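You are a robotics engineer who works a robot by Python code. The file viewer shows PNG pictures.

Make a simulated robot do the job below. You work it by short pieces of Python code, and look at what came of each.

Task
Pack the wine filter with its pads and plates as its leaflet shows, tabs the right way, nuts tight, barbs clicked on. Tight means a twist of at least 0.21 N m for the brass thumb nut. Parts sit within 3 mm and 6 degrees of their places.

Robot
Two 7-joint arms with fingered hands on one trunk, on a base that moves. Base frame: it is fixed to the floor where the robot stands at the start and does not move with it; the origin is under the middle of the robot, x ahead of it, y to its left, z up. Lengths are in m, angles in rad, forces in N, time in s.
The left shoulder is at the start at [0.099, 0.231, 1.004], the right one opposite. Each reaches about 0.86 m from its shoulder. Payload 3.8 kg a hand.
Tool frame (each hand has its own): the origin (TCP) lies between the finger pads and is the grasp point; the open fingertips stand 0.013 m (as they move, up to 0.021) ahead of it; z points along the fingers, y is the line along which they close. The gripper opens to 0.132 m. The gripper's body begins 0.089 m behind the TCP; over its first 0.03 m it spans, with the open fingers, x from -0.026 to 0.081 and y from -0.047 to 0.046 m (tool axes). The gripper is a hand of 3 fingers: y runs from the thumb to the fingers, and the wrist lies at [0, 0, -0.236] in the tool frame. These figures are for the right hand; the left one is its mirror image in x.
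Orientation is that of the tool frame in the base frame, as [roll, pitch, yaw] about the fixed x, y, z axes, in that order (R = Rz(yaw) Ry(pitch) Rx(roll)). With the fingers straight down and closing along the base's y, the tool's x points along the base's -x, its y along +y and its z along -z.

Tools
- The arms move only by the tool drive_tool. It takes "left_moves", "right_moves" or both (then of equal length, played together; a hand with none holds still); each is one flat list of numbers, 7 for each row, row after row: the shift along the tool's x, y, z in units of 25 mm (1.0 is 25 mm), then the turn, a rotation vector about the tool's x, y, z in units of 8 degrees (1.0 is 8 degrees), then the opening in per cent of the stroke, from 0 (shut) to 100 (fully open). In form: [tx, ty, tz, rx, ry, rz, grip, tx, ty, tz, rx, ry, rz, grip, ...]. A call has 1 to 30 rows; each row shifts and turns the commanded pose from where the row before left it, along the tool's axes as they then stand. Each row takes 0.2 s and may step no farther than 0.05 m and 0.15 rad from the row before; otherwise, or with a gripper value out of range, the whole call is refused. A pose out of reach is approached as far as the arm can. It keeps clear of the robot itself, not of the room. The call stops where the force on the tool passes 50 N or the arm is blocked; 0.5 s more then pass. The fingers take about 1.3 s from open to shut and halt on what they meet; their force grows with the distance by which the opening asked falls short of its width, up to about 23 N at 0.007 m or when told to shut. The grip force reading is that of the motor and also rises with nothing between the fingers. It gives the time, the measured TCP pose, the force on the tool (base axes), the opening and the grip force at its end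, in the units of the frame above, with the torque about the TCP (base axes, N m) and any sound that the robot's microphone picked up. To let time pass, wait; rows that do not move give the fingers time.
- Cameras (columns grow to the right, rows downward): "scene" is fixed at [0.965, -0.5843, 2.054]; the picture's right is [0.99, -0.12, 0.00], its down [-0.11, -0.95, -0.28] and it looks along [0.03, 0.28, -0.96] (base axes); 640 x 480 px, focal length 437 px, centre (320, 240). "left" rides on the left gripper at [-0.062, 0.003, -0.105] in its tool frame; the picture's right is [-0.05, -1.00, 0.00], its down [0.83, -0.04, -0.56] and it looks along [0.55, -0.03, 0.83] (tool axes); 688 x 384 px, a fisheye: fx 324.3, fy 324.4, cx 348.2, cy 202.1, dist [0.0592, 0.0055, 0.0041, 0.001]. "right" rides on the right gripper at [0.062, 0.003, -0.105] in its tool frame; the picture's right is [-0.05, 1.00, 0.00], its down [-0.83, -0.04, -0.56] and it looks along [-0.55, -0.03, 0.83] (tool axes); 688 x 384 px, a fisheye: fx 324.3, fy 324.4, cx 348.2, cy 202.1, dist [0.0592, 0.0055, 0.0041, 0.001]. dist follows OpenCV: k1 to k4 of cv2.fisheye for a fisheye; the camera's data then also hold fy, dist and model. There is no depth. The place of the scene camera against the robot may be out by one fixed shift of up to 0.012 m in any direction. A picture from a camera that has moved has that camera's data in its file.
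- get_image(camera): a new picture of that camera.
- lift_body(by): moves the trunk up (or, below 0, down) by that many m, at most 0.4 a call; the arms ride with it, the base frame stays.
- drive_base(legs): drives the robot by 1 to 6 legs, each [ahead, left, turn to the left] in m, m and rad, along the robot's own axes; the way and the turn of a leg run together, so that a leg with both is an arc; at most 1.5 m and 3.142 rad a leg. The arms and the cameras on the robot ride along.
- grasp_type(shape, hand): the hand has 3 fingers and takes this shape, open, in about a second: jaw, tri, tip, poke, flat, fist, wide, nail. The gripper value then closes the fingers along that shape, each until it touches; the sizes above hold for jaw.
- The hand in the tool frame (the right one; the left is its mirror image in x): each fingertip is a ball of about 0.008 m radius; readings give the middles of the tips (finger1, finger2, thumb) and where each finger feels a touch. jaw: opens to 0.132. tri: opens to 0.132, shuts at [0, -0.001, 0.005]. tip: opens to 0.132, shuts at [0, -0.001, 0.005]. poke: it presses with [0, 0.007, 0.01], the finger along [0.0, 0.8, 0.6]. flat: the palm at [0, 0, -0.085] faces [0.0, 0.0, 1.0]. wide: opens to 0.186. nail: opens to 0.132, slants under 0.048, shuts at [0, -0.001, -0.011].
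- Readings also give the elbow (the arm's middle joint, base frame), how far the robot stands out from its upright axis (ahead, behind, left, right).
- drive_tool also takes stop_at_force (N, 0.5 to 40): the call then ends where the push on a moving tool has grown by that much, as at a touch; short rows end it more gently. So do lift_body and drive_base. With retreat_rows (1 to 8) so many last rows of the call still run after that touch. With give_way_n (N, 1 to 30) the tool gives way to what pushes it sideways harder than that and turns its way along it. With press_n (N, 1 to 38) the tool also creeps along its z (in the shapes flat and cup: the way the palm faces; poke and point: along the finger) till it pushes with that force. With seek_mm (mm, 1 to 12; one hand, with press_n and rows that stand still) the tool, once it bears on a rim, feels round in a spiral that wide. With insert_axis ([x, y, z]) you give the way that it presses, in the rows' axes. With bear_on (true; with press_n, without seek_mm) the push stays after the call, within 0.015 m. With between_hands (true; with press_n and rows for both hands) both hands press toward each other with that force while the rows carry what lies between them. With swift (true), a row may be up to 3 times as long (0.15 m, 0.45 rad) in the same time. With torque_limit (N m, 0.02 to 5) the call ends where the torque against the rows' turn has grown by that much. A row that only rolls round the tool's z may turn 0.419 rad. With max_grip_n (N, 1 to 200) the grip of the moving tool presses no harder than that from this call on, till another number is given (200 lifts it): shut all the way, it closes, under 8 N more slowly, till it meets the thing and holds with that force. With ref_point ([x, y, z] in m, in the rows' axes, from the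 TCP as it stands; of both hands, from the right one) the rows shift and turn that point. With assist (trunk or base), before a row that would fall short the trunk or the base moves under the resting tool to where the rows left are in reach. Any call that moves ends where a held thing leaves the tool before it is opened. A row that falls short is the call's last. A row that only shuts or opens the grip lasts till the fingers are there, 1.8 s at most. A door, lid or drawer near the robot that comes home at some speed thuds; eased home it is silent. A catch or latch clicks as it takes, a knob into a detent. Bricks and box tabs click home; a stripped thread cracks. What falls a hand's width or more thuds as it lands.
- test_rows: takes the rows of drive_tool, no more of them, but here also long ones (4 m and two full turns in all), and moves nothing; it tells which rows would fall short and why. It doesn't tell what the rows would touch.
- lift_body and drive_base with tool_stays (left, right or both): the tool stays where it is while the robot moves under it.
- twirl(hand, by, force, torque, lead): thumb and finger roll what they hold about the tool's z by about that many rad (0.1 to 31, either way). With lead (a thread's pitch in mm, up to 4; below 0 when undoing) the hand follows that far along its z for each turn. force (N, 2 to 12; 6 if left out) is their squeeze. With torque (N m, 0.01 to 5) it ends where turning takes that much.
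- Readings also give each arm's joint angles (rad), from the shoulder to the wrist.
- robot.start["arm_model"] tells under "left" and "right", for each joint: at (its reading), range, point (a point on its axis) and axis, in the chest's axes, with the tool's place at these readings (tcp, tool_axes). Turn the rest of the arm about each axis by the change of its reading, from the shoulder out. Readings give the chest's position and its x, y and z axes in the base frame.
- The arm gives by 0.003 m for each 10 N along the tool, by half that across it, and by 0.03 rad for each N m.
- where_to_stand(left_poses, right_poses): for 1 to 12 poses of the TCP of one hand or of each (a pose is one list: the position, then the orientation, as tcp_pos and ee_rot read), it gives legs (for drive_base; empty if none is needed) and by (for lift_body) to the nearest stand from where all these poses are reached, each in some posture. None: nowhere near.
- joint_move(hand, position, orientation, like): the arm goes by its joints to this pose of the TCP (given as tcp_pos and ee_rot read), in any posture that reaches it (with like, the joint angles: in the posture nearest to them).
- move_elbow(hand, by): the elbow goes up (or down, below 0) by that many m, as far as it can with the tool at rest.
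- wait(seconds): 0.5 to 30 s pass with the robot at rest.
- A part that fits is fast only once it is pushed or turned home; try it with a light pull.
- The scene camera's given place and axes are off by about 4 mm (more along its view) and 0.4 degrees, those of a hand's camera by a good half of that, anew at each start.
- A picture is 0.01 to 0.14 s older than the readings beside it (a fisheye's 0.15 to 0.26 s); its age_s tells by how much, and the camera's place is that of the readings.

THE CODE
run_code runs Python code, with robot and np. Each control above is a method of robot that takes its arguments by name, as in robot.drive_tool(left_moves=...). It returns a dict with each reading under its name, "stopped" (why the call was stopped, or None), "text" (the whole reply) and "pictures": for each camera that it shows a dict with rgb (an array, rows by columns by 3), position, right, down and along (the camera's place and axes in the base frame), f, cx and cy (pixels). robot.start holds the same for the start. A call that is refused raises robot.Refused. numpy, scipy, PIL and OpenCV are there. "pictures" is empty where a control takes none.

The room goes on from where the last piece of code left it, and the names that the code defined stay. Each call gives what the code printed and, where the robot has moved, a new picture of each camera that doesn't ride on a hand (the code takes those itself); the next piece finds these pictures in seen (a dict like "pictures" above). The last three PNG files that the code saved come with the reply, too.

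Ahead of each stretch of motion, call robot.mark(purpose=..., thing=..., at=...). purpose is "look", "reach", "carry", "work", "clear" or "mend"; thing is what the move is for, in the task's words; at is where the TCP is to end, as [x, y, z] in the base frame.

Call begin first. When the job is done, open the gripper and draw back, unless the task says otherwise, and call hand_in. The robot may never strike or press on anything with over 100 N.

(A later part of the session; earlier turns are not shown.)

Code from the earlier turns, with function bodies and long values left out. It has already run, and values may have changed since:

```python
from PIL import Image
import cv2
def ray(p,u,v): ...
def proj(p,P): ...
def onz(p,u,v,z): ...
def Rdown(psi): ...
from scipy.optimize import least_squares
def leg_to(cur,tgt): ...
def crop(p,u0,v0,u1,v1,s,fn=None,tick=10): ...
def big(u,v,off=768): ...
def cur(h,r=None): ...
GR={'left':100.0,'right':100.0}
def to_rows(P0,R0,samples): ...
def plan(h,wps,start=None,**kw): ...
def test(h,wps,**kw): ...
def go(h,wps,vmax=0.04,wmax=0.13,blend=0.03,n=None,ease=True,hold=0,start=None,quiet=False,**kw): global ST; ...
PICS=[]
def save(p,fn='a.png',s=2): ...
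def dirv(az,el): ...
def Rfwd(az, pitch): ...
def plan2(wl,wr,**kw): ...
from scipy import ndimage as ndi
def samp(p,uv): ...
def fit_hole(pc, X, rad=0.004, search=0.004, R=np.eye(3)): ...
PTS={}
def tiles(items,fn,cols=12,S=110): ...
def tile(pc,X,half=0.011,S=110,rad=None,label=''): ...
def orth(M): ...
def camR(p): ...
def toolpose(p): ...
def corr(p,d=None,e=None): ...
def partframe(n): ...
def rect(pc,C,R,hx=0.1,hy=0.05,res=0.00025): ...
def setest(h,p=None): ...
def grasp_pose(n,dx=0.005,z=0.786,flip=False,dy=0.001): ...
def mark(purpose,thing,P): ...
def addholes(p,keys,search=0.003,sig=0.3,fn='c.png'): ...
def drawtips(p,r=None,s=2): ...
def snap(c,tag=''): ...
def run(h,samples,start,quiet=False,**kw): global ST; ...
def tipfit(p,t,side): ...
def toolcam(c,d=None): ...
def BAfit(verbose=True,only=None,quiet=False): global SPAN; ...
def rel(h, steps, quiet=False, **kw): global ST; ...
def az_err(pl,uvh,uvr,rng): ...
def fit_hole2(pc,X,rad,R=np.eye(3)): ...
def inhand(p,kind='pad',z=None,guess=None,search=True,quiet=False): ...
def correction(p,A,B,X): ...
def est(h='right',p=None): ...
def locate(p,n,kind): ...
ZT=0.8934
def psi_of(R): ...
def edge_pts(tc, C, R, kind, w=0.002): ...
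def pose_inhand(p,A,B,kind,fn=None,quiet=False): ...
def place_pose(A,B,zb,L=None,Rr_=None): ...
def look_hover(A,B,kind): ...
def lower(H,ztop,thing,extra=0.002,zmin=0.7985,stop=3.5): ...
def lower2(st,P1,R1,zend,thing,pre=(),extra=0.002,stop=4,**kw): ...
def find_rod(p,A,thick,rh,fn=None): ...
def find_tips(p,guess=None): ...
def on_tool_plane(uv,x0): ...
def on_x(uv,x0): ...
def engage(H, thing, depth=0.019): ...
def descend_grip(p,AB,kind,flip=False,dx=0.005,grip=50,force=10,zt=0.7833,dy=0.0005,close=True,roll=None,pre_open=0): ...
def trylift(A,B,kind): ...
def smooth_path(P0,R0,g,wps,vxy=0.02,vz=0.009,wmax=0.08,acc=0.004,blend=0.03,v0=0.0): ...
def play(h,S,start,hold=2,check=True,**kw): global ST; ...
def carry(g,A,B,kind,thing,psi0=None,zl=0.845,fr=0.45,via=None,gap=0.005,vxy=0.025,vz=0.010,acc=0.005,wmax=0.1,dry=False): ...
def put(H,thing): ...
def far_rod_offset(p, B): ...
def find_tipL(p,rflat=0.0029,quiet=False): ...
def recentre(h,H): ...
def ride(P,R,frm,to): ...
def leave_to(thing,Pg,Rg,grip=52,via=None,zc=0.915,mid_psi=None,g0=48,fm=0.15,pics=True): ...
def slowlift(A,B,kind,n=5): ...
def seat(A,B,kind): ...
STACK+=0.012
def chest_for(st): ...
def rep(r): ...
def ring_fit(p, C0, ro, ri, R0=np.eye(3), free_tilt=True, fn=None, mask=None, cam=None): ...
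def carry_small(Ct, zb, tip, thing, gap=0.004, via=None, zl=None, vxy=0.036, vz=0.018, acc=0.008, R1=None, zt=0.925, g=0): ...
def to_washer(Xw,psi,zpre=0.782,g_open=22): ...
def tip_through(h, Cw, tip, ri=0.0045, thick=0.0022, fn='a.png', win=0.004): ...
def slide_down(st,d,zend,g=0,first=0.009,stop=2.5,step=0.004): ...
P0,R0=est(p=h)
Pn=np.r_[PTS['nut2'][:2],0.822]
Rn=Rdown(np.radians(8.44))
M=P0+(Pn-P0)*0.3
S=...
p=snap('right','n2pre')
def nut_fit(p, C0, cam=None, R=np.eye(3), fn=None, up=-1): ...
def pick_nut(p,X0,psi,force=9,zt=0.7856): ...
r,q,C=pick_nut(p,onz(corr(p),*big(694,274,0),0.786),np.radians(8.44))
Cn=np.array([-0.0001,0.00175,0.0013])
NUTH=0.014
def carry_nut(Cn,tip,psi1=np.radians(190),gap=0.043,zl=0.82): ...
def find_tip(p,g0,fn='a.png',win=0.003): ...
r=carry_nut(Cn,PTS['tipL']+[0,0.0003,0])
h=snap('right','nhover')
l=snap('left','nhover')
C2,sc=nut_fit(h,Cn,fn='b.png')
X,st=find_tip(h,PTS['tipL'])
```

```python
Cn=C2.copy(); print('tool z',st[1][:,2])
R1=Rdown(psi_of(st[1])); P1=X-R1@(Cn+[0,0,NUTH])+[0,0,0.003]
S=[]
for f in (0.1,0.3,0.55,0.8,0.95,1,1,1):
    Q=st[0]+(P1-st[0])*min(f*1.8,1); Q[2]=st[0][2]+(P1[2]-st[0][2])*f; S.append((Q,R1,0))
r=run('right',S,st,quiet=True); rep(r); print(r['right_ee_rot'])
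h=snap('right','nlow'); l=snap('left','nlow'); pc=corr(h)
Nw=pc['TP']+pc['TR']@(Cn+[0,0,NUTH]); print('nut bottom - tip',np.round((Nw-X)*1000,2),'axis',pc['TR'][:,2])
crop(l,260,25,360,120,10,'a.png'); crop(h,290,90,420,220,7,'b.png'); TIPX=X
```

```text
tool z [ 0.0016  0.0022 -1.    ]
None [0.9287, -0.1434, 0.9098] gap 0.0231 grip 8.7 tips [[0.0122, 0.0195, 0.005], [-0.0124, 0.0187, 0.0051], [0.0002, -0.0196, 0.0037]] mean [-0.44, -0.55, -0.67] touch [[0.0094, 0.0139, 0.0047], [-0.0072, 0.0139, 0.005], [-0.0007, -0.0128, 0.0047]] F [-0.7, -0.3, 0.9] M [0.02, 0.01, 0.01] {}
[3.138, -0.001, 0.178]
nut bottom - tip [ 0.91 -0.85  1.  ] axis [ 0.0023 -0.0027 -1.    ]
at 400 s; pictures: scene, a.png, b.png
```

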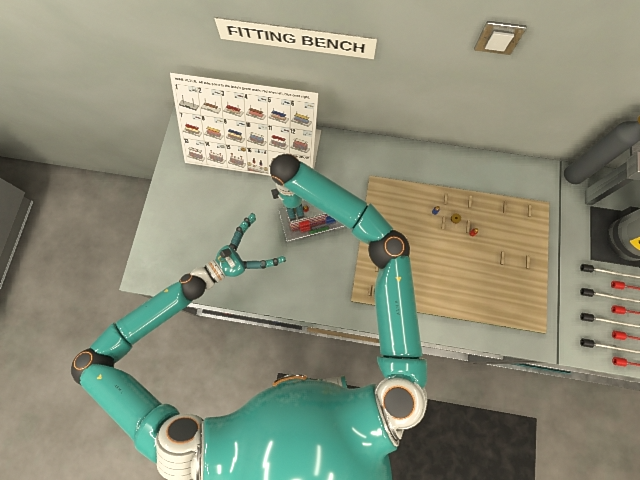

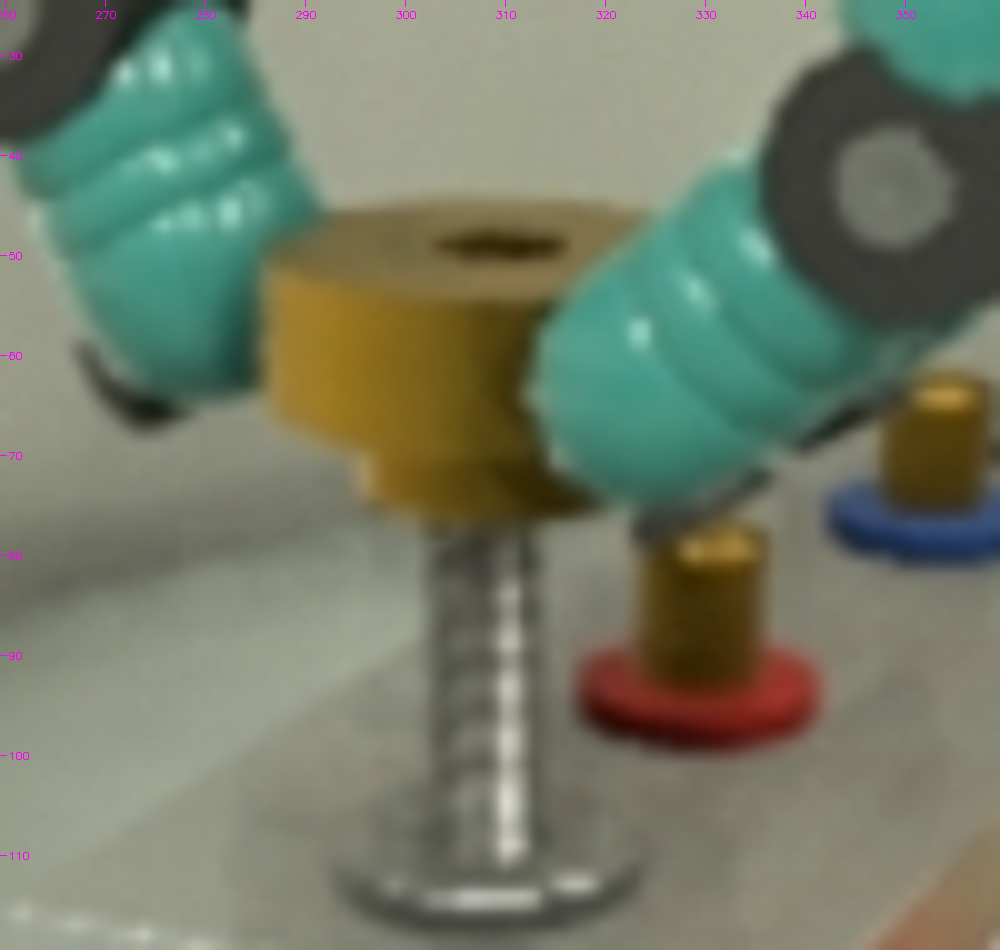

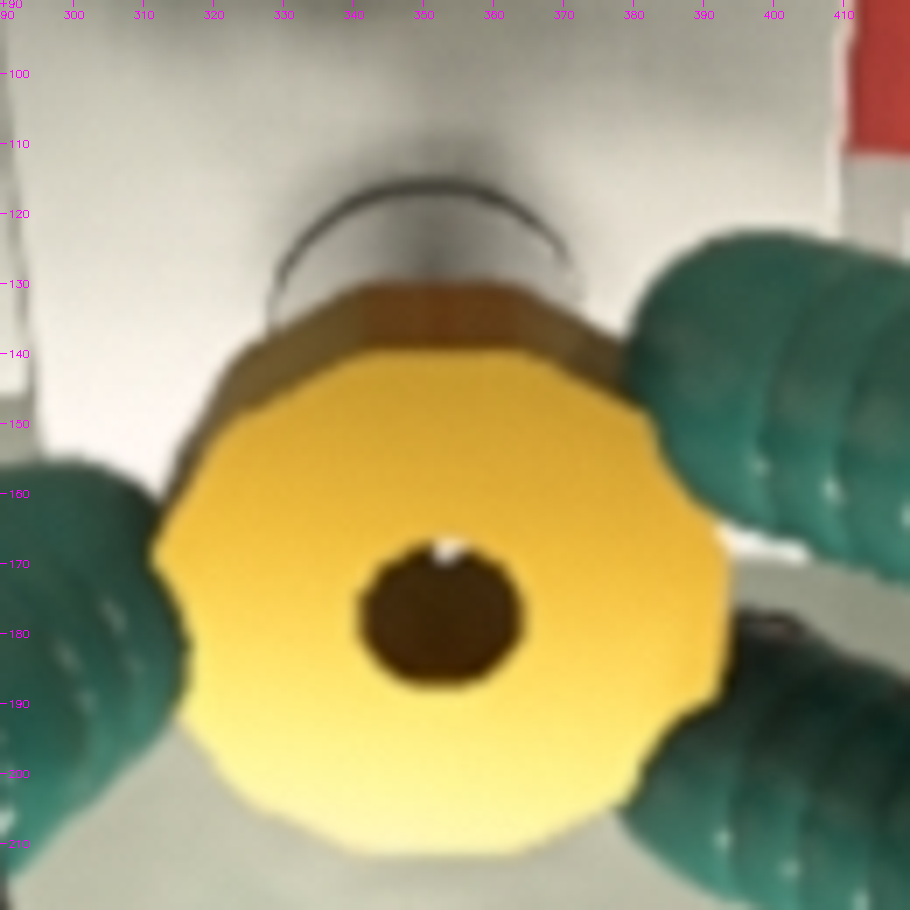

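```python
st=(pc['TP'],pc['TR']); P1=st[0]+[-0.0009,0.0011,0]
S=[(P1-[0,0,d],R1,0) for d in (0,0.0005,0.0015,0.0025,0.0035,0.0045,0.0055,0.0065,0.0075,0.0085)]
r=run('right',S,st,stop_at_force=2.5,quiet=True); rep(r)
h=snap('right','non'); l=snap('left','non'); pc=corr(h)
Nw=pc['TP']+pc['TR']@(Cn+[0,0,NUTH]); print('nut bottom - tip',np.round((Nw-X)*1000,2),'axis',pc['TR'][:,2])
crop(l,260,25,360,120,10,'a.png'); crop(h,290,90,420,220,7,'b.png')
```

```text
None [0.9294, -0.1425, 0.9028] gap 0.0232 grip 9.0 tips [[0.0122, 0.0195, 0.005], [-0.0119, 0.0187, 0.0046], [0.0002, -0.0196, 0.0037]] mean None touch [[0.0092, 0.0141, 0.0049], [-0.0087, 0.014, 0.0043], [-0.001, -0.0112, 0.0038]] F [-1.0, -1.5, 0.2] M [-0.04, -0.02, -0.01] {}
nut bottom - tip [ 1.12  0.71 -5.84] axis [ 0.0002 -0.0025 -1.    ]
at 402 s; pictures: scene, a.png, b.png
```

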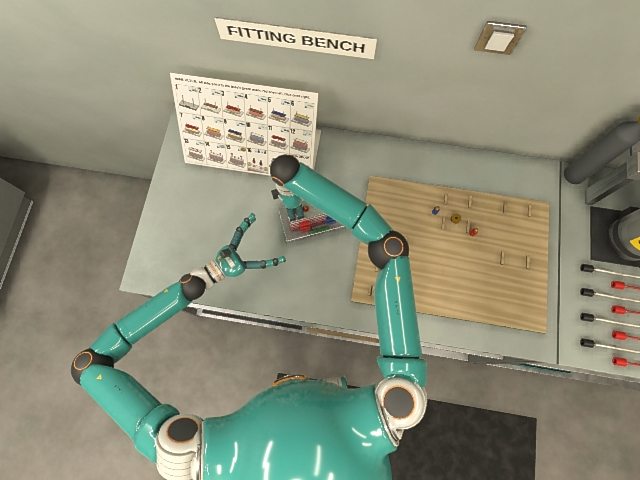

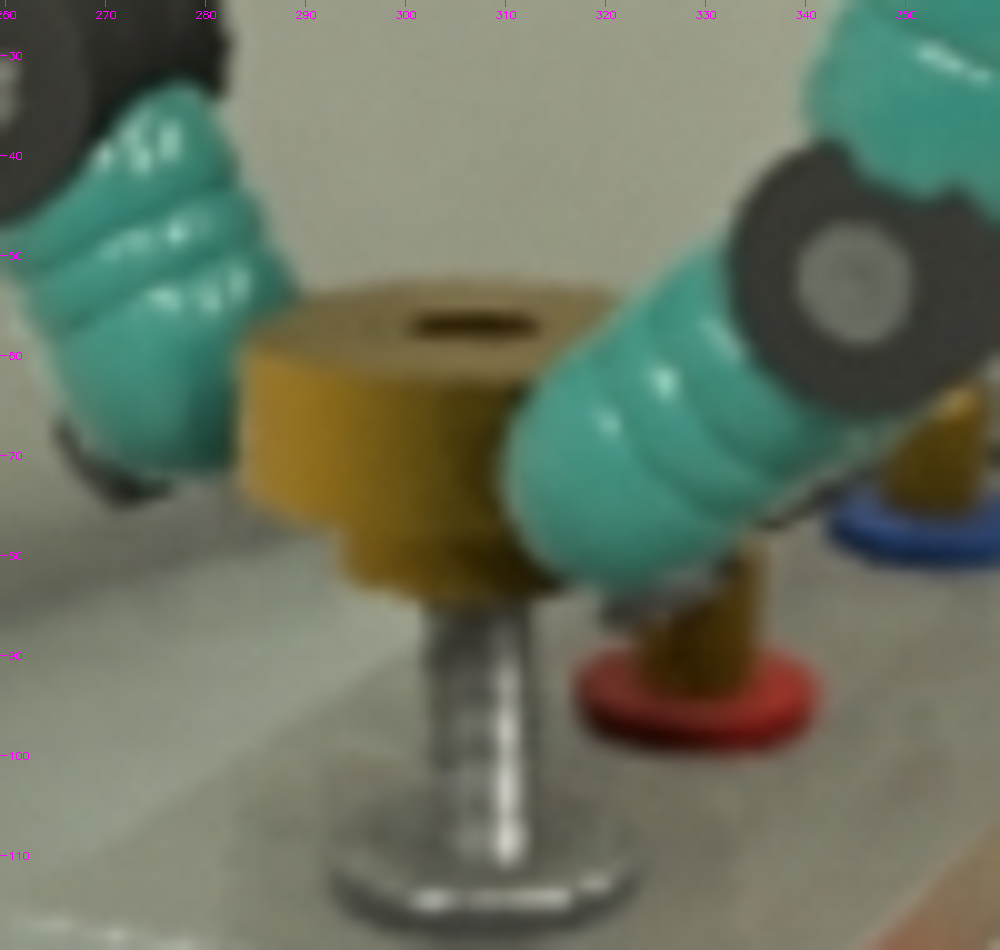

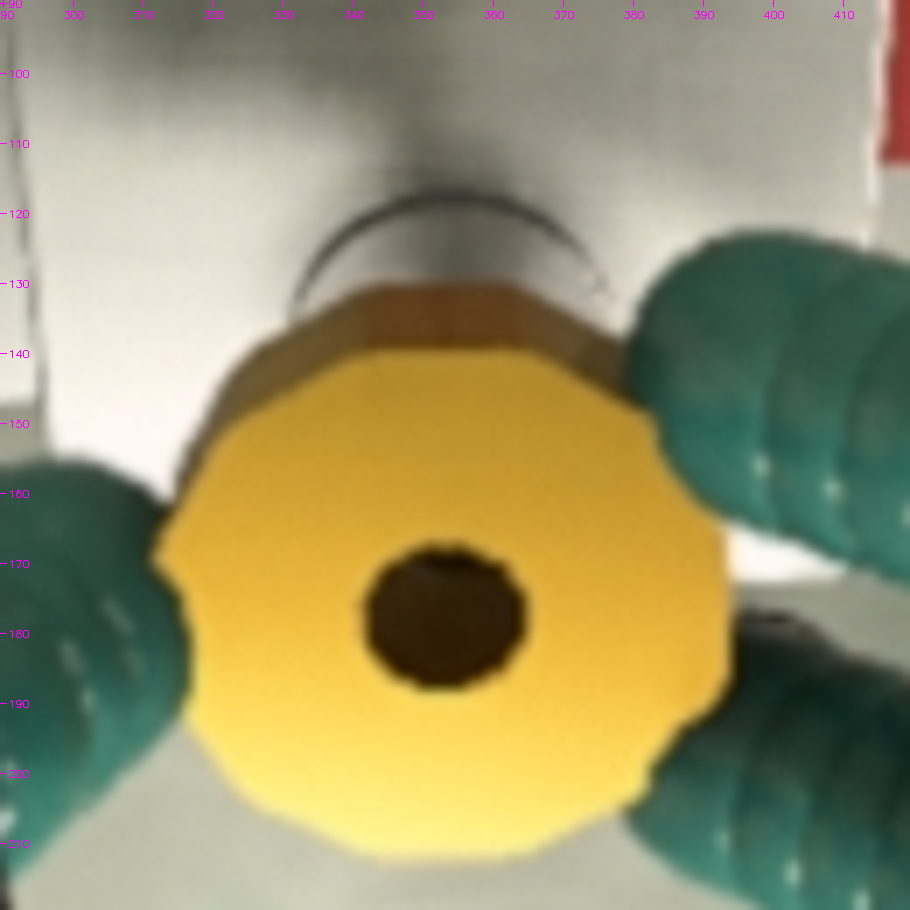

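```python
st=(pc['TP'],pc['TR']); P1=st[0]+[-0.0004,-0.0005,0]
S=[(P1-[0,0,d],R1,0) for d in np.arange(0.001,0.0215,0.0015)]
r=run('right',S,st,stop_at_force=3,quiet=True); rep(r)
h=snap('right','non'); l=snap('left','non'); pc=corr(h)
Nw=pc['TP']+pc['TR']@(Cn+[0,0,NUTH]); print('nut bottom - tip',np.round((Nw-X)*1000,2),'axis',pc['TR'][:,2])
crop(l,260,35,360,130,10,'a.png'); crop(h,290,90,420,220,7,'b.png')
```

```text
stopped in row 10 (right hand): the force on the tool changed by as much as was asked; the commanded pose now lies on the row's line, as far along as the tool got [0.9283, -0.1431, 0.891] gap 0.0207 grip 9.1 tips [[0.012, 0.0188, 0.0058], [-0.0119, 0.0187, 0.0046], [0.0002, -0.0196, 0.0037]] mean None touch [[0.0092, 0.0138, 0.0056], [-0.008, 0.0139, 0.0043], [-0.0014, -0.0135, 0.0044]] F [-0.6, -1.5, 0.2] M [-0.01, -0.03, -0.04] {}
nut bottom - tip [ -0.6   -0.64 -17.7 ] axis [ 0.0006 -0.0027 -1.    ]
at 405 s; pictures: scene, a.png, b.png
```

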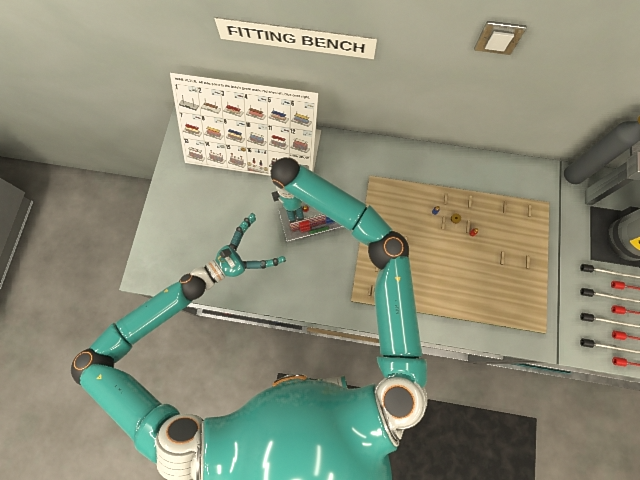

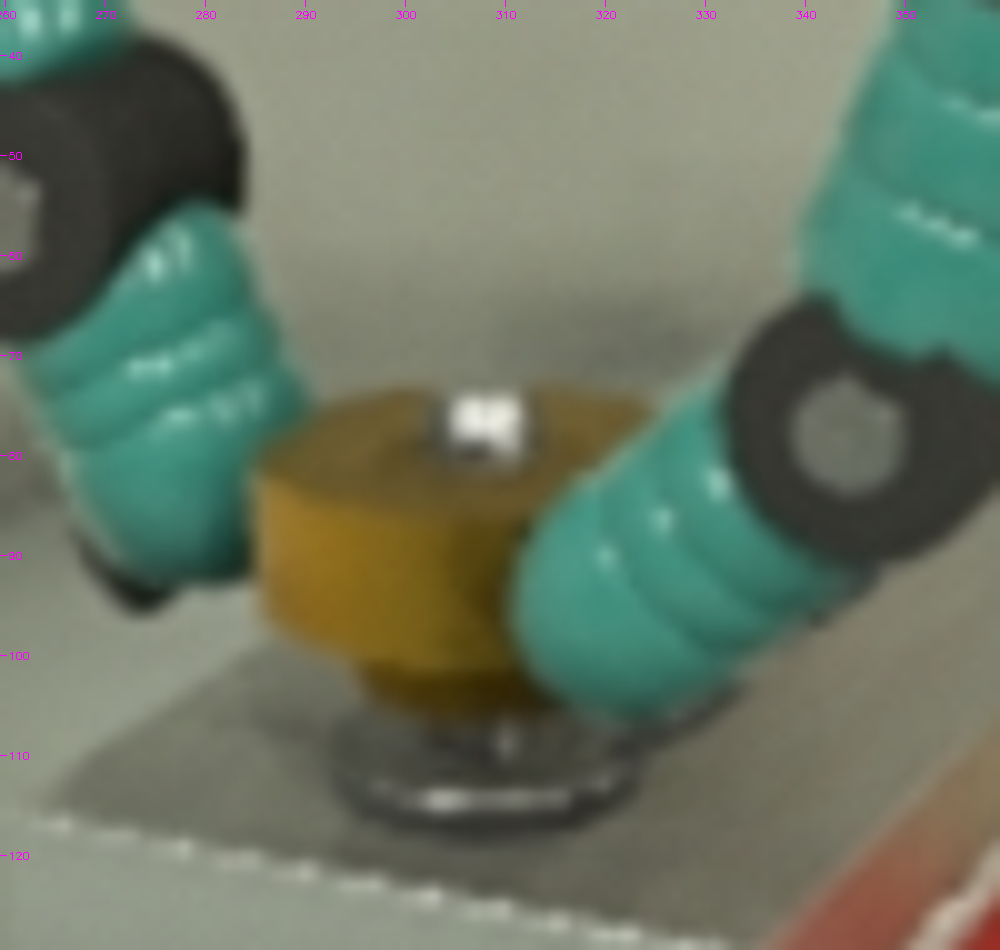

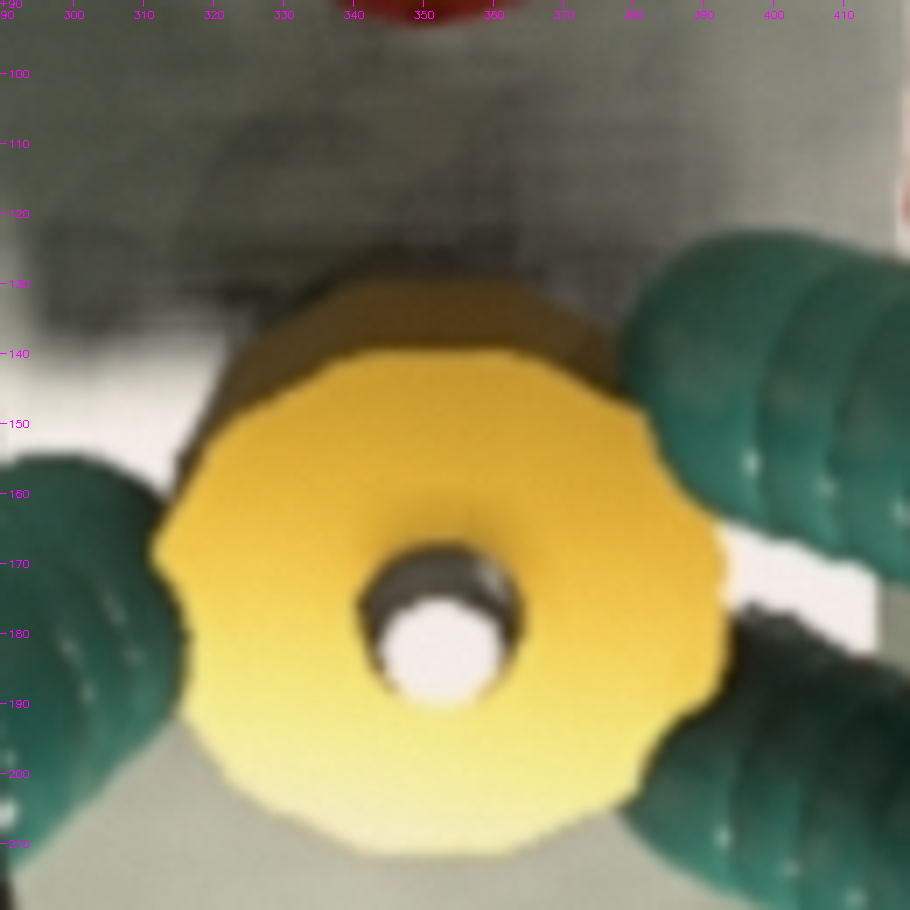

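```python
mark('work','thumb nut',[pc['TP'][0],pc['TP'][1],0.886])
LN0=l
r=rel('right',[(0,0,0,0,0,0.1,0)]*3+[(0,0,0,0)],press_n=3,ref_point=[float(Cn[0]),float(Cn[1]),0.005],quiet=True); rep(r); print(r['right_ee_rot'])
h1=snap('right','t0'); l1=snap('left','t0')
r=robot.twirl(hand='right',by=0.8,force=6,torque=0.15,lead=1.25); ST=r; rep(r); print(r['right_ee_rot'],r['clock']); print(r['text'][-500:])
h2=snap('right','t1'); l2=snap('left','t1')
Image.fromarray(np.hstack([crop(l1,260,50,360,130,7),crop(l2,260,50,360,130,7)])).save('a.png'); Image.fromarray(np.hstack([crop(h1,270,90,440,250,4),crop(h2,270,90,440,250,4)])).save('b.png')
```

```text
None [0.9288, -0.1427, 0.8906] gap 0.0204 grip 8.5 tips [[0.012, 0.0188, 0.0058], [-0.0119, 0.0187, 0.0046], [0.0002, -0.0196, 0.0037]] mean None touch [[0.0092, 0.0144, 0.0047], [-0.0073, 0.0141, 0.004], [-0.0006, -0.0121, 0.0046]] F [0.6, -3.2, 3.0] M [-0.05, 0.01, 0.02] {}
[-3.137, 0.006, -0.129]
None [0.9297, -0.1421, 0.8872] gap 0.0314 grip 0.1 tips [[0.0117, 0.0239, 0.0051], [-0.0115, 0.0238, 0.0052], [-0.0001, -0.0251, 0.0042]] mean [0.43, -0.7, 0.75] touch None F [1.5, -0.6, 0.4] M [0.02, -0.02, 0.02] {'fingers rolled': 0.803, 'strokes': 1}
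[-3.14, -0.001, -0.926] 412.0
rtips: [[0.0117, 0.0239, 0.0051], [-0.0115, 0.0238, 0.0052], [-0.0001, -0.0251, 0.0042]]
right_joint angles: [1.925, 0.628, -0.944, 1.066, 1.358, -1.826, -1.328]
right_elbow: [1.1343, -0.3469, 1.0542]
trunk travel left (down, up): [-0.362, 0.119]
robot x, y, heading: [0.8919, -0.7766, 1.643]
stands out: [0.683, 0.28, 0.534, 0.353]
chest position: [0.8887, -0.7332, 1.0595]
chest axes: [[-0.0624, 0.8796, -0.4716], [-0.9975, -0.0708, 0.0], [-0.0334, 0.4704, 0.8818]]
fingers rolled: 0.803
strokes: 1
at 412 s; pictures: scene, a.png, b.png
```

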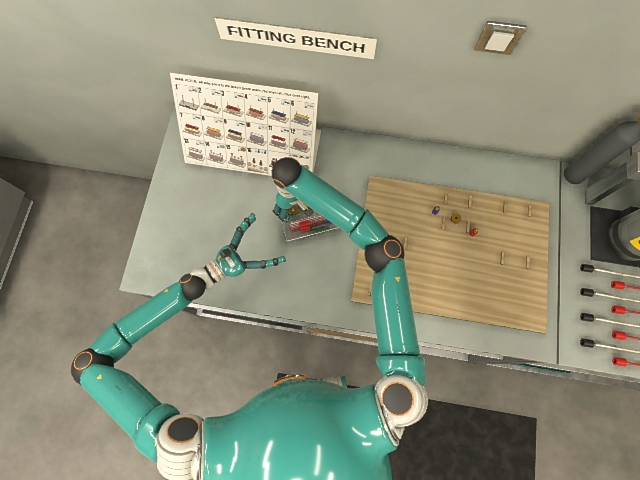

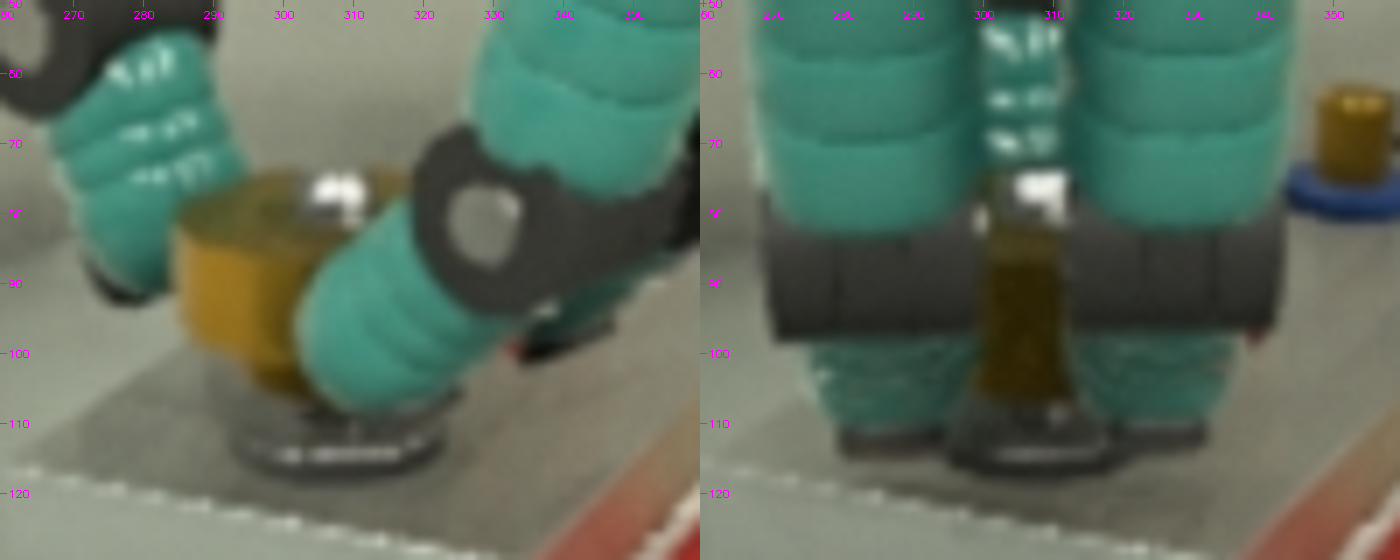

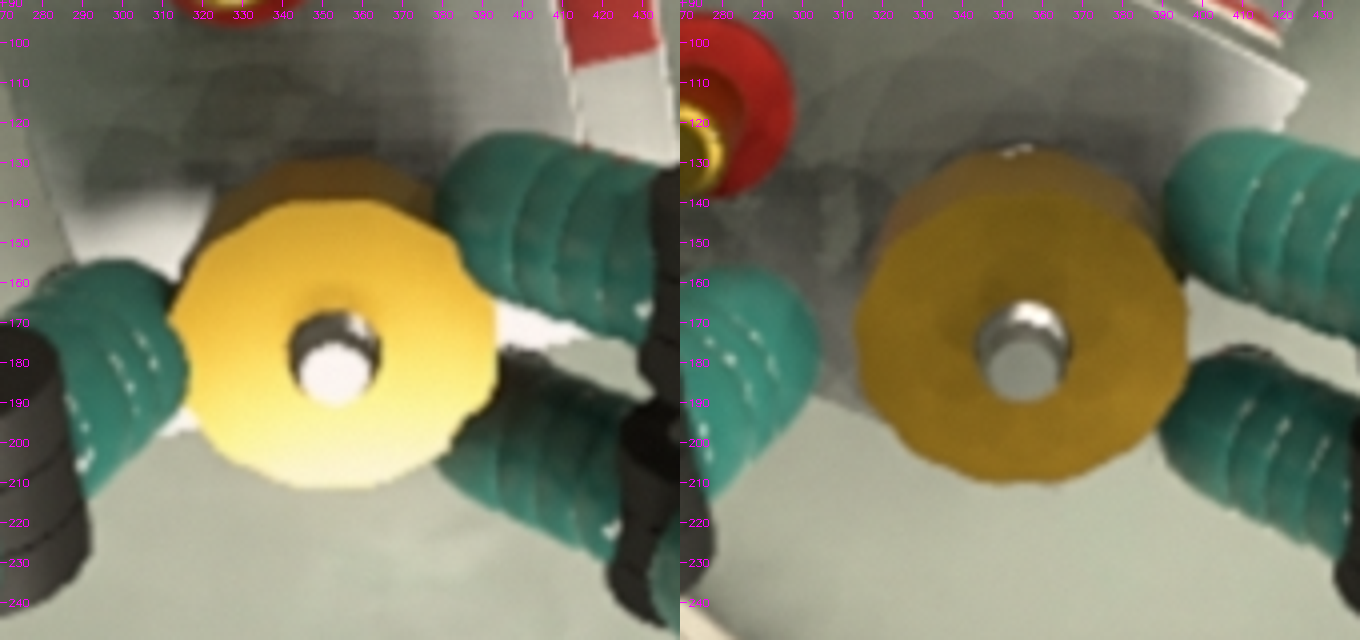

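```python
def nut_state(h,tip,fn=None,z0=None):
    # rod tip gives the axis in the tool frame; the nut's top face must be concentric, which gives its height
    pc=corr(h); TP,TR=pc['TP'],pc['TR']; tc=toolcam('right'); tc['rgb']=h['rgb']; c=tc['position']
    T0=TR.T@(tip-TP)
    ang=np.linspace(0,2*np.pi,48,endpoint=False); D=np.stack([np.cos(ang),np.sin(ang),0*ang],1)
    g=np.arange(-0.003,0.003,0.00005); GX,GY=np.meshgrid(g,g); C=np.stack([T0[0]+GX,T0[1]+GY,np.full_like(GX,T0[2])],-1).reshape(-1,3)
    S=lambda rad: samp(tc,proj(tc,C[:,None]+D*rad))
    s0,s1,s2=S(0.0029-0.0012),S(0.0029-0.0004),S(0.0029+0.0004)
    f=lambda a,b: np.sqrt(np.linalg.norm(a-b,axis=-1)).mean(1)
    T=C[(f(s2,s1)-f(s1,s0)).argmax()]
    N,sc=nut_fit_outer(h,T+[0,0,z0 if z0 is not None else 0.004])
    k=(T[0]-c[0])/(N[0]-c[0]); N2=c+(N-c)*k
    print('axis in tool',np.round(T[:2]*1000,2),'nut y',round(N2[1]*1000,2),'nut top tool z',round(N2[2]*1000,2),'rod out mm',round((N2[2]-T[2])*1000,2),'radius',round(sc*k*15.3,2))
    if fn:
        u,v=proj(tc,N2); u0,v0=int(u)-60,int(v)-55; im=crop(h,u0,v0,u0+120,v0+105,7)
        for Q in (T+D*0.0029,N2+D*0.0153*sc*k):
            for q in proj(tc,Q): cv2.circle(im,(int((q[0]-u0+.5)*7),int((q[1]-v0+.5)*7)),1,(0,255,255),-1)
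        Image.fromarray(im).save(fn)
    return T,N2
def nut_fit_outer(p,C0):
    tc=toolcam('right'); tc['rgb']=p['rgb']; c=tc['position']; C=np.array(C0,float); rad=0.0153
    rgb=p['rgb'].astype(float); teal=ndi.binary_dilation((rgb[...,1]>rgb[...,0]*1.35+5),iterations=3); ang=np.linspace(0,2*np.pi,96,endpoint=False)
    for w in (0.0022,0.0012,0.0008):
        E=[]
        for a in ang:
            d=np.array([np.cos(a),np.sin(a),0]); tt=np.arange(-w,w+1e-9,0.00004); uv=proj(tc,C+np.outer(rad+tt,d))
            if teal[uv[:,1].round().astype(int),uv[:,0].round().astype(int)].any() or (d[0]>0.3 and w>0.002): continue
            s=ndi.gaussian_filter1d(samp(tc,uv),3,axis=0); g=np.linalg.norm(np.gradient(s,axis=0),axis=1); j=g[3:-3].argmax()+3
            if g[j]>0.15 and 3<j<len(g)-4: E.append(uv[j])
        D=np.array([ray(tc,*e) for e in E]); Y=c+D*((C[2]-c[2])/D[:,2])[:,None]
        s=least_squares(lambda x:np.r_[(np.linalg.norm((Y-C)[:,:2]-x[:2],axis=1)-rad*(1+x[2]))/0.00015,x[2]/0.005],np.zeros(3),loss='soft_l1',x_scale=[0.001,0.001,0.01]); C[:2]+=s.x[:2]
    return C,1+s.x[2]
hn=[q for q in PICS if q['tag']=='non' and q['cam']=='right'][-1]
for q,fn in ((hn,None),(h1,'a.png'),(h2,'b.png')): T,N2=nut_state(q,TIPX,fn)
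pl=corr(l)
for nm,X_,uv in (('rod tip',TIPX,(307.7,74.3)),('port top',PTS['portL'],(329.6,78.8)),('port ring top',PTS['portL'],(329.3,92.5)),('washer top',TIPX,(308,109.8))):
    d=ray(pl,*uv); t=((X_-pl['position'])[:2]@d[:2])/(d[:2]@d[:2]); print(nm,np.round(pl['position']+t*d,4))
print(np.degrees(psi_of(cur('right')[1])))
```

```text
axis in tool [-0.16  2.1 ] nut y 2.07 nut top tool z 1.37 rod out mm 3.77 radius 15.35
axis in tool [0.23 2.26] nut y 2.19 nut top tool z 0.61 rod out mm 3.76 radius 15.26
axis in tool [2.12 3.01] nut y 3.13 nut top tool z -1.7 rod out mm 4.31 radius 15.08
rod tip [ 0.9286 -0.1452  0.8933]
port top [ 0.9638 -0.1403  0.8802]
port ring top [ 0.9638 -0.1403  0.8691]
washer top [ 0.9286 -0.1452  0.8679]
126.94410817088576
at 412 s; pictures: a.png, b.png
```

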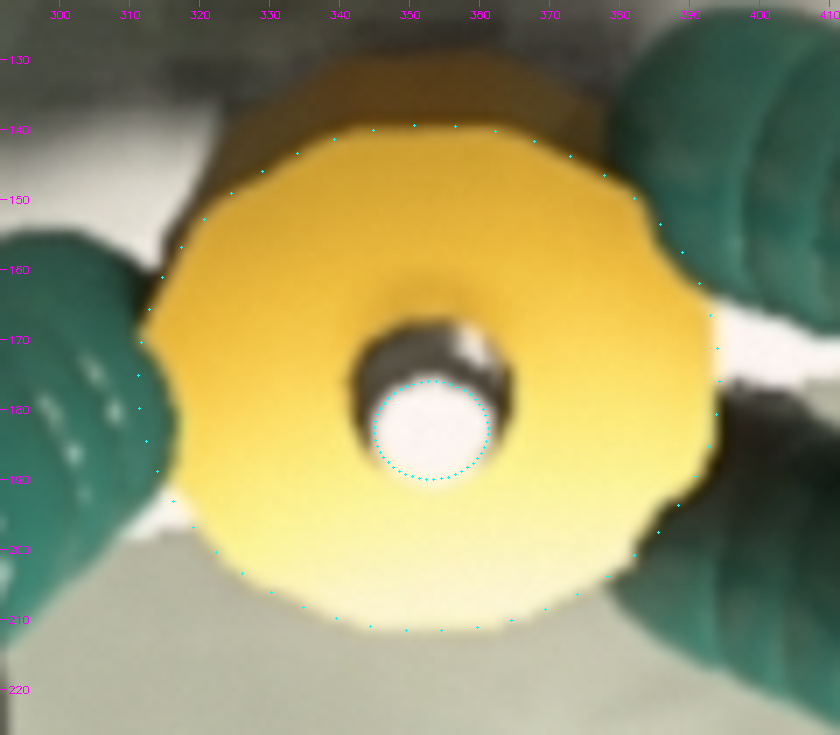

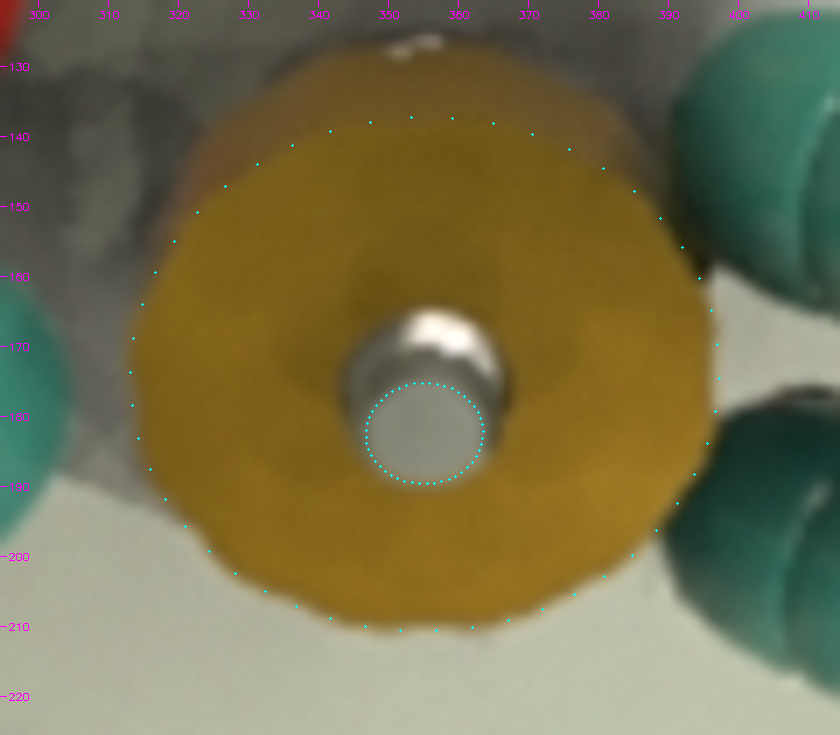

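```python
REF=[0.0,0.002,0.005]
def strokes(n,ang=np.pi/2,first_shift=(0,0,0),g_open=27,g_shut=14,lead=0.0,limit=0.15,force=9,back0=None,end_open=False):
    rows=[]; k=4
    for i in range(n):
        b=ang if (i>0 or back0 is None) else back0
        if i>0 or GR['right']<20: rows.append((0,0,0,0,0,0,g_open))
        for j in range(k):
            sh=np.array(first_shift)*(1 if (i==0 and j==0) else 0); rows.append((*sh,0,0,-b/k,g_open))
        rows.append((0,0,0,0,0,0,g_shut))
        rows+=[(0,0,lead*ang/k/(2*np.pi),0,0,ang/k,g_shut)]*k
    t0=ST['clock']
    r=rel('right',rows,ref_point=REF,torque_limit=limit,max_grip_n=force,quiet=True)
    print('time',round(r['clock']-t0,1),'psi',round(np.degrees(psi_of(cur('right')[1])),1),'j7',r['right_joint angles'][6]); rep(r); return r
GR['right']=24
r=strokes(2,first_shift=(0.0021,0.001,0),back0=np.radians(87),lead=0.001)
h=snap('right','s'); T,N2=nut_state(h,TIPX,'a.png'); l=snap('left','s'); crop(l,260,50,360,130,9,'b.png')
```

```text
time 6.6 psi 124.0 j7 -1.267
None [0.9307, -0.1439, 0.8867] gap 0.0231 grip 8.7 tips [[0.0124, 0.019, 0.0054], [-0.0124, 0.0181, 0.0046], [-0.0004, -0.0202, 0.0044]] mean None touch [[0.0076, 0.0138, 0.0044], [-0.0093, 0.0129, 0.0048], [0.001, -0.0131, 0.0046]] F [-0.4, -0.1, 0.0] M [-0.03, 0.0, 0.02] {}
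axis in tool [0.37 1.54] nut y 1.47 nut top tool z -2.21 rod out mm 4.8 radius 15.08
at 419 s; pictures: scene, a.png, b.png
```

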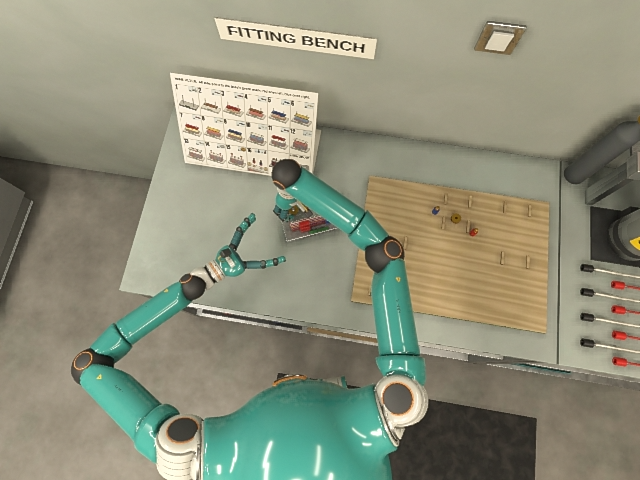

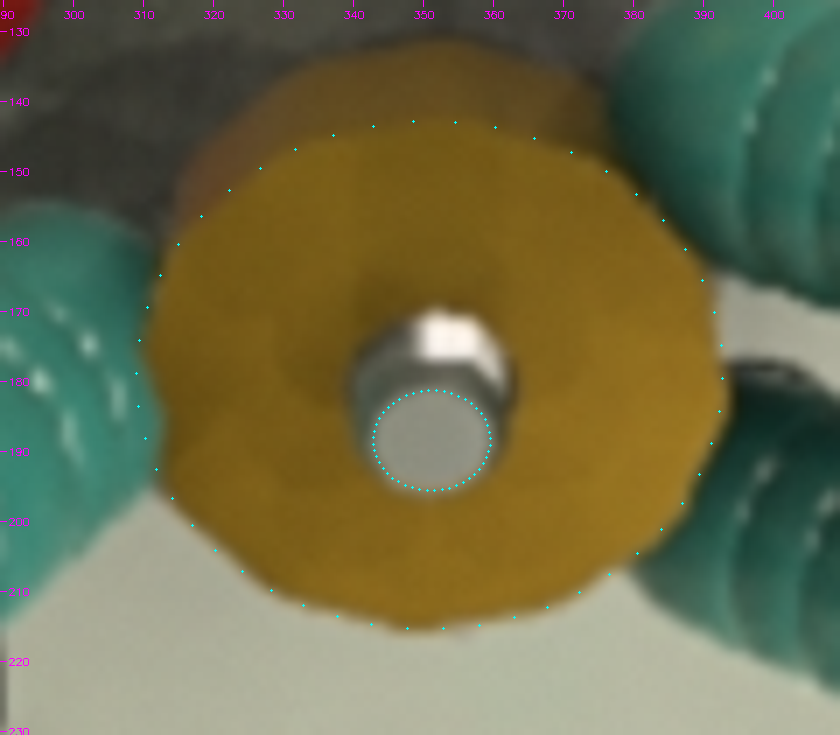

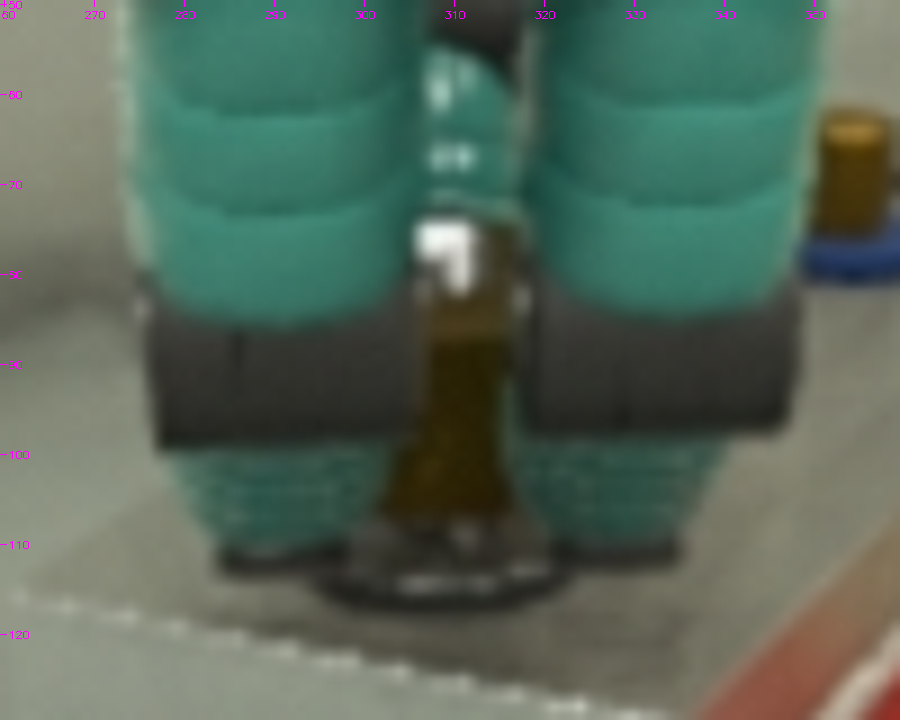

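```python
r=strokes(3,lead=0.0005)
h=snap('right','s'); T,N2=nut_state(h,TIPX,'a.png',z0=0.0055); l=snap('left','s'); crop(l,260,50,360,130,9,'b.png')
```

```text
time 11.5 psi 123.7 j7 -1.258
None [0.931, -0.1442, 0.887] gap 0.025 grip 8.9 tips [[0.0124, 0.019, 0.0054], [-0.0115, 0.0184, 0.0048], [-0.0006, -0.0202, 0.0024]] mean None touch [[0.0076, 0.014, 0.0058], [-0.0089, 0.0138, 0.005], [0.0012, -0.0133, 0.0022]] F [-1.4, 1.2, 0.4] M [0.0, 0.03, 0.01] {}
axis in tool [-0.16  1.42] nut y 1.39 nut top tool z -0.55 rod out mm 5.9 radius 15.2
at 430 s; pictures: scene, a.png, b.png
```

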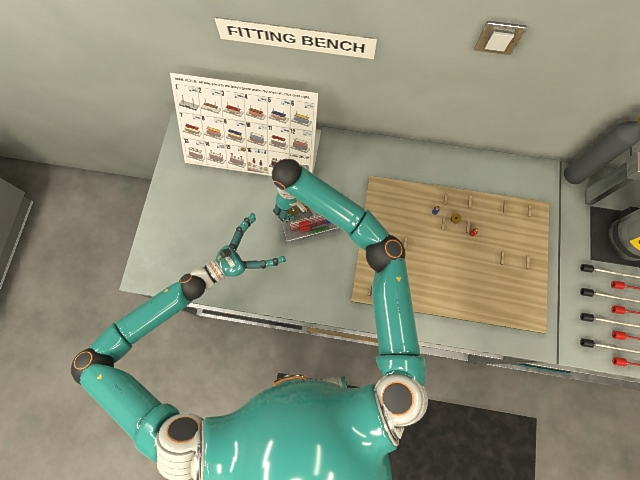

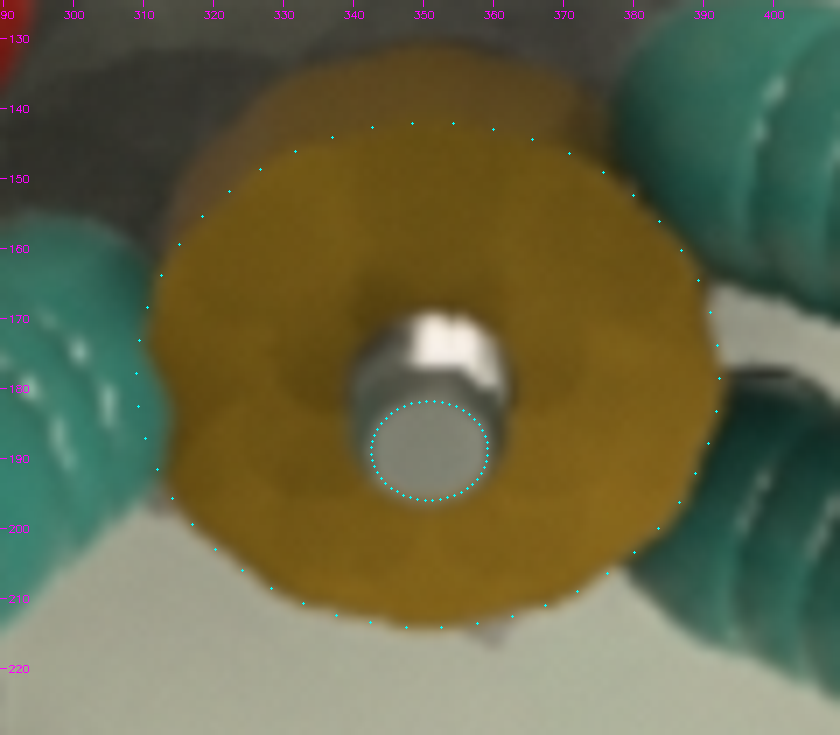

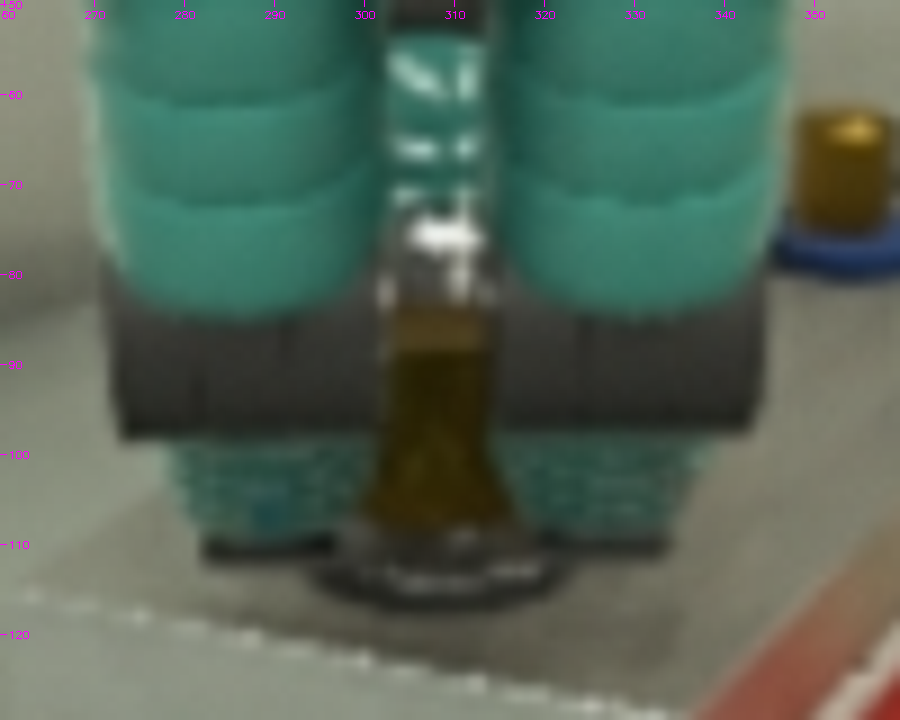

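```python
def base_shift(l,ref):
    out={}
    for nm,(u0,v0,u1,v1) in {'leaflet':(150,60,215,150),'baseFL':(222,205,262,245),'baseFR':(335,250,375,285),'tabs':(360,150,420,210),'board':(470,120,520,160)}.items():
        a=cv2.cvtColor(ref['rgb'],cv2.COLOR_RGB2GRAY)[v0:v1,u0:u1].astype(np.float32); b=cv2.cvtColor(l['rgb'],cv2.COLOR_RGB2GRAY)[v0:v1,u0:u1].astype(np.float32)
        try:
            M=np.eye(2,3,dtype=np.float32); cv2.findTransformECC(a,b,M,cv2.MOTION_TRANSLATION); out[nm]=np.round(M[:,2],1)
        except Exception as e: out[nm]=None
    print(out)
base_shift(l,LN0)
REF=[0.0,0.0016,0.005]
r=strokes(3,lead=0.0008)
if not r['stopped']: r=strokes(3,lead=0.001)
h=snap('right','s'); T,N2=nut_state(h,TIPX,'a.png',z0=0.0078); l=snap('left','s'); crop(l,260,50,360,130,9,'b.png'); base_shift(l,LN0)
```

```text
{'leaflet': array([-0. , -0.4], dtype=float32), 'baseFL': array([ 0.4, -0.3], dtype=float32), 'baseFR': array([ 0. , -0.5], dtype=float32), 'tabs': array([ 0.3, -0.3], dtype=float32), 'board': array([ 0.1, -0.4], dtype=float32)}
time 11.7 psi 123.7 j7 -1.264
None [0.9302, -0.1436, 0.8857] gap 0.0243 grip 6.7 tips [[0.0119, 0.0205, 0.0045], [-0.0119, 0.0195, 0.0051], [-0.0003, -0.0197, 0.005]] mean None touch [[0.0074, 0.0153, 0.0056], [-0.0079, 0.0138, 0.0055], [0.0007, -0.0129, 0.0038]] F [0.9, -1.3, 0.1] M [-0.03, -0.01, 0.02] {}
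time 11.6 psi 123.6 j7 -1.26
None [0.9296, -0.145, 0.8853] gap 0.023 grip 8.6 tips [[0.0126, 0.0196, 0.0049], [-0.0116, 0.0177, 0.0053], [-0.0003, -0.0197, 0.005]] mean None touch [[0.0096, 0.0131, 0.0054], [-0.0078, 0.0127, 0.0051], [-0.0016, -0.0127, 0.0038]] F [0.0, 0.7, -0.3] M [0.0, -0.01, 0.03] {}
axis in tool [0.01 1.41] nut y 1.36 nut top tool z -0.49 rod out mm 7.55 radius 15.14
{'leaflet': array([ 0.1, -0.1], dtype=float32), 'baseFL': array([0.5, 0. ], dtype=float32), 'baseFR': array([-0. , -0.2], dtype=float32), 'tabs': array([0.2, 0.1], dtype=float32), 'board': array([ 0.2, -0.1], dtype=float32)}
at 453 s; pictures: scene, a.png, b.png
```

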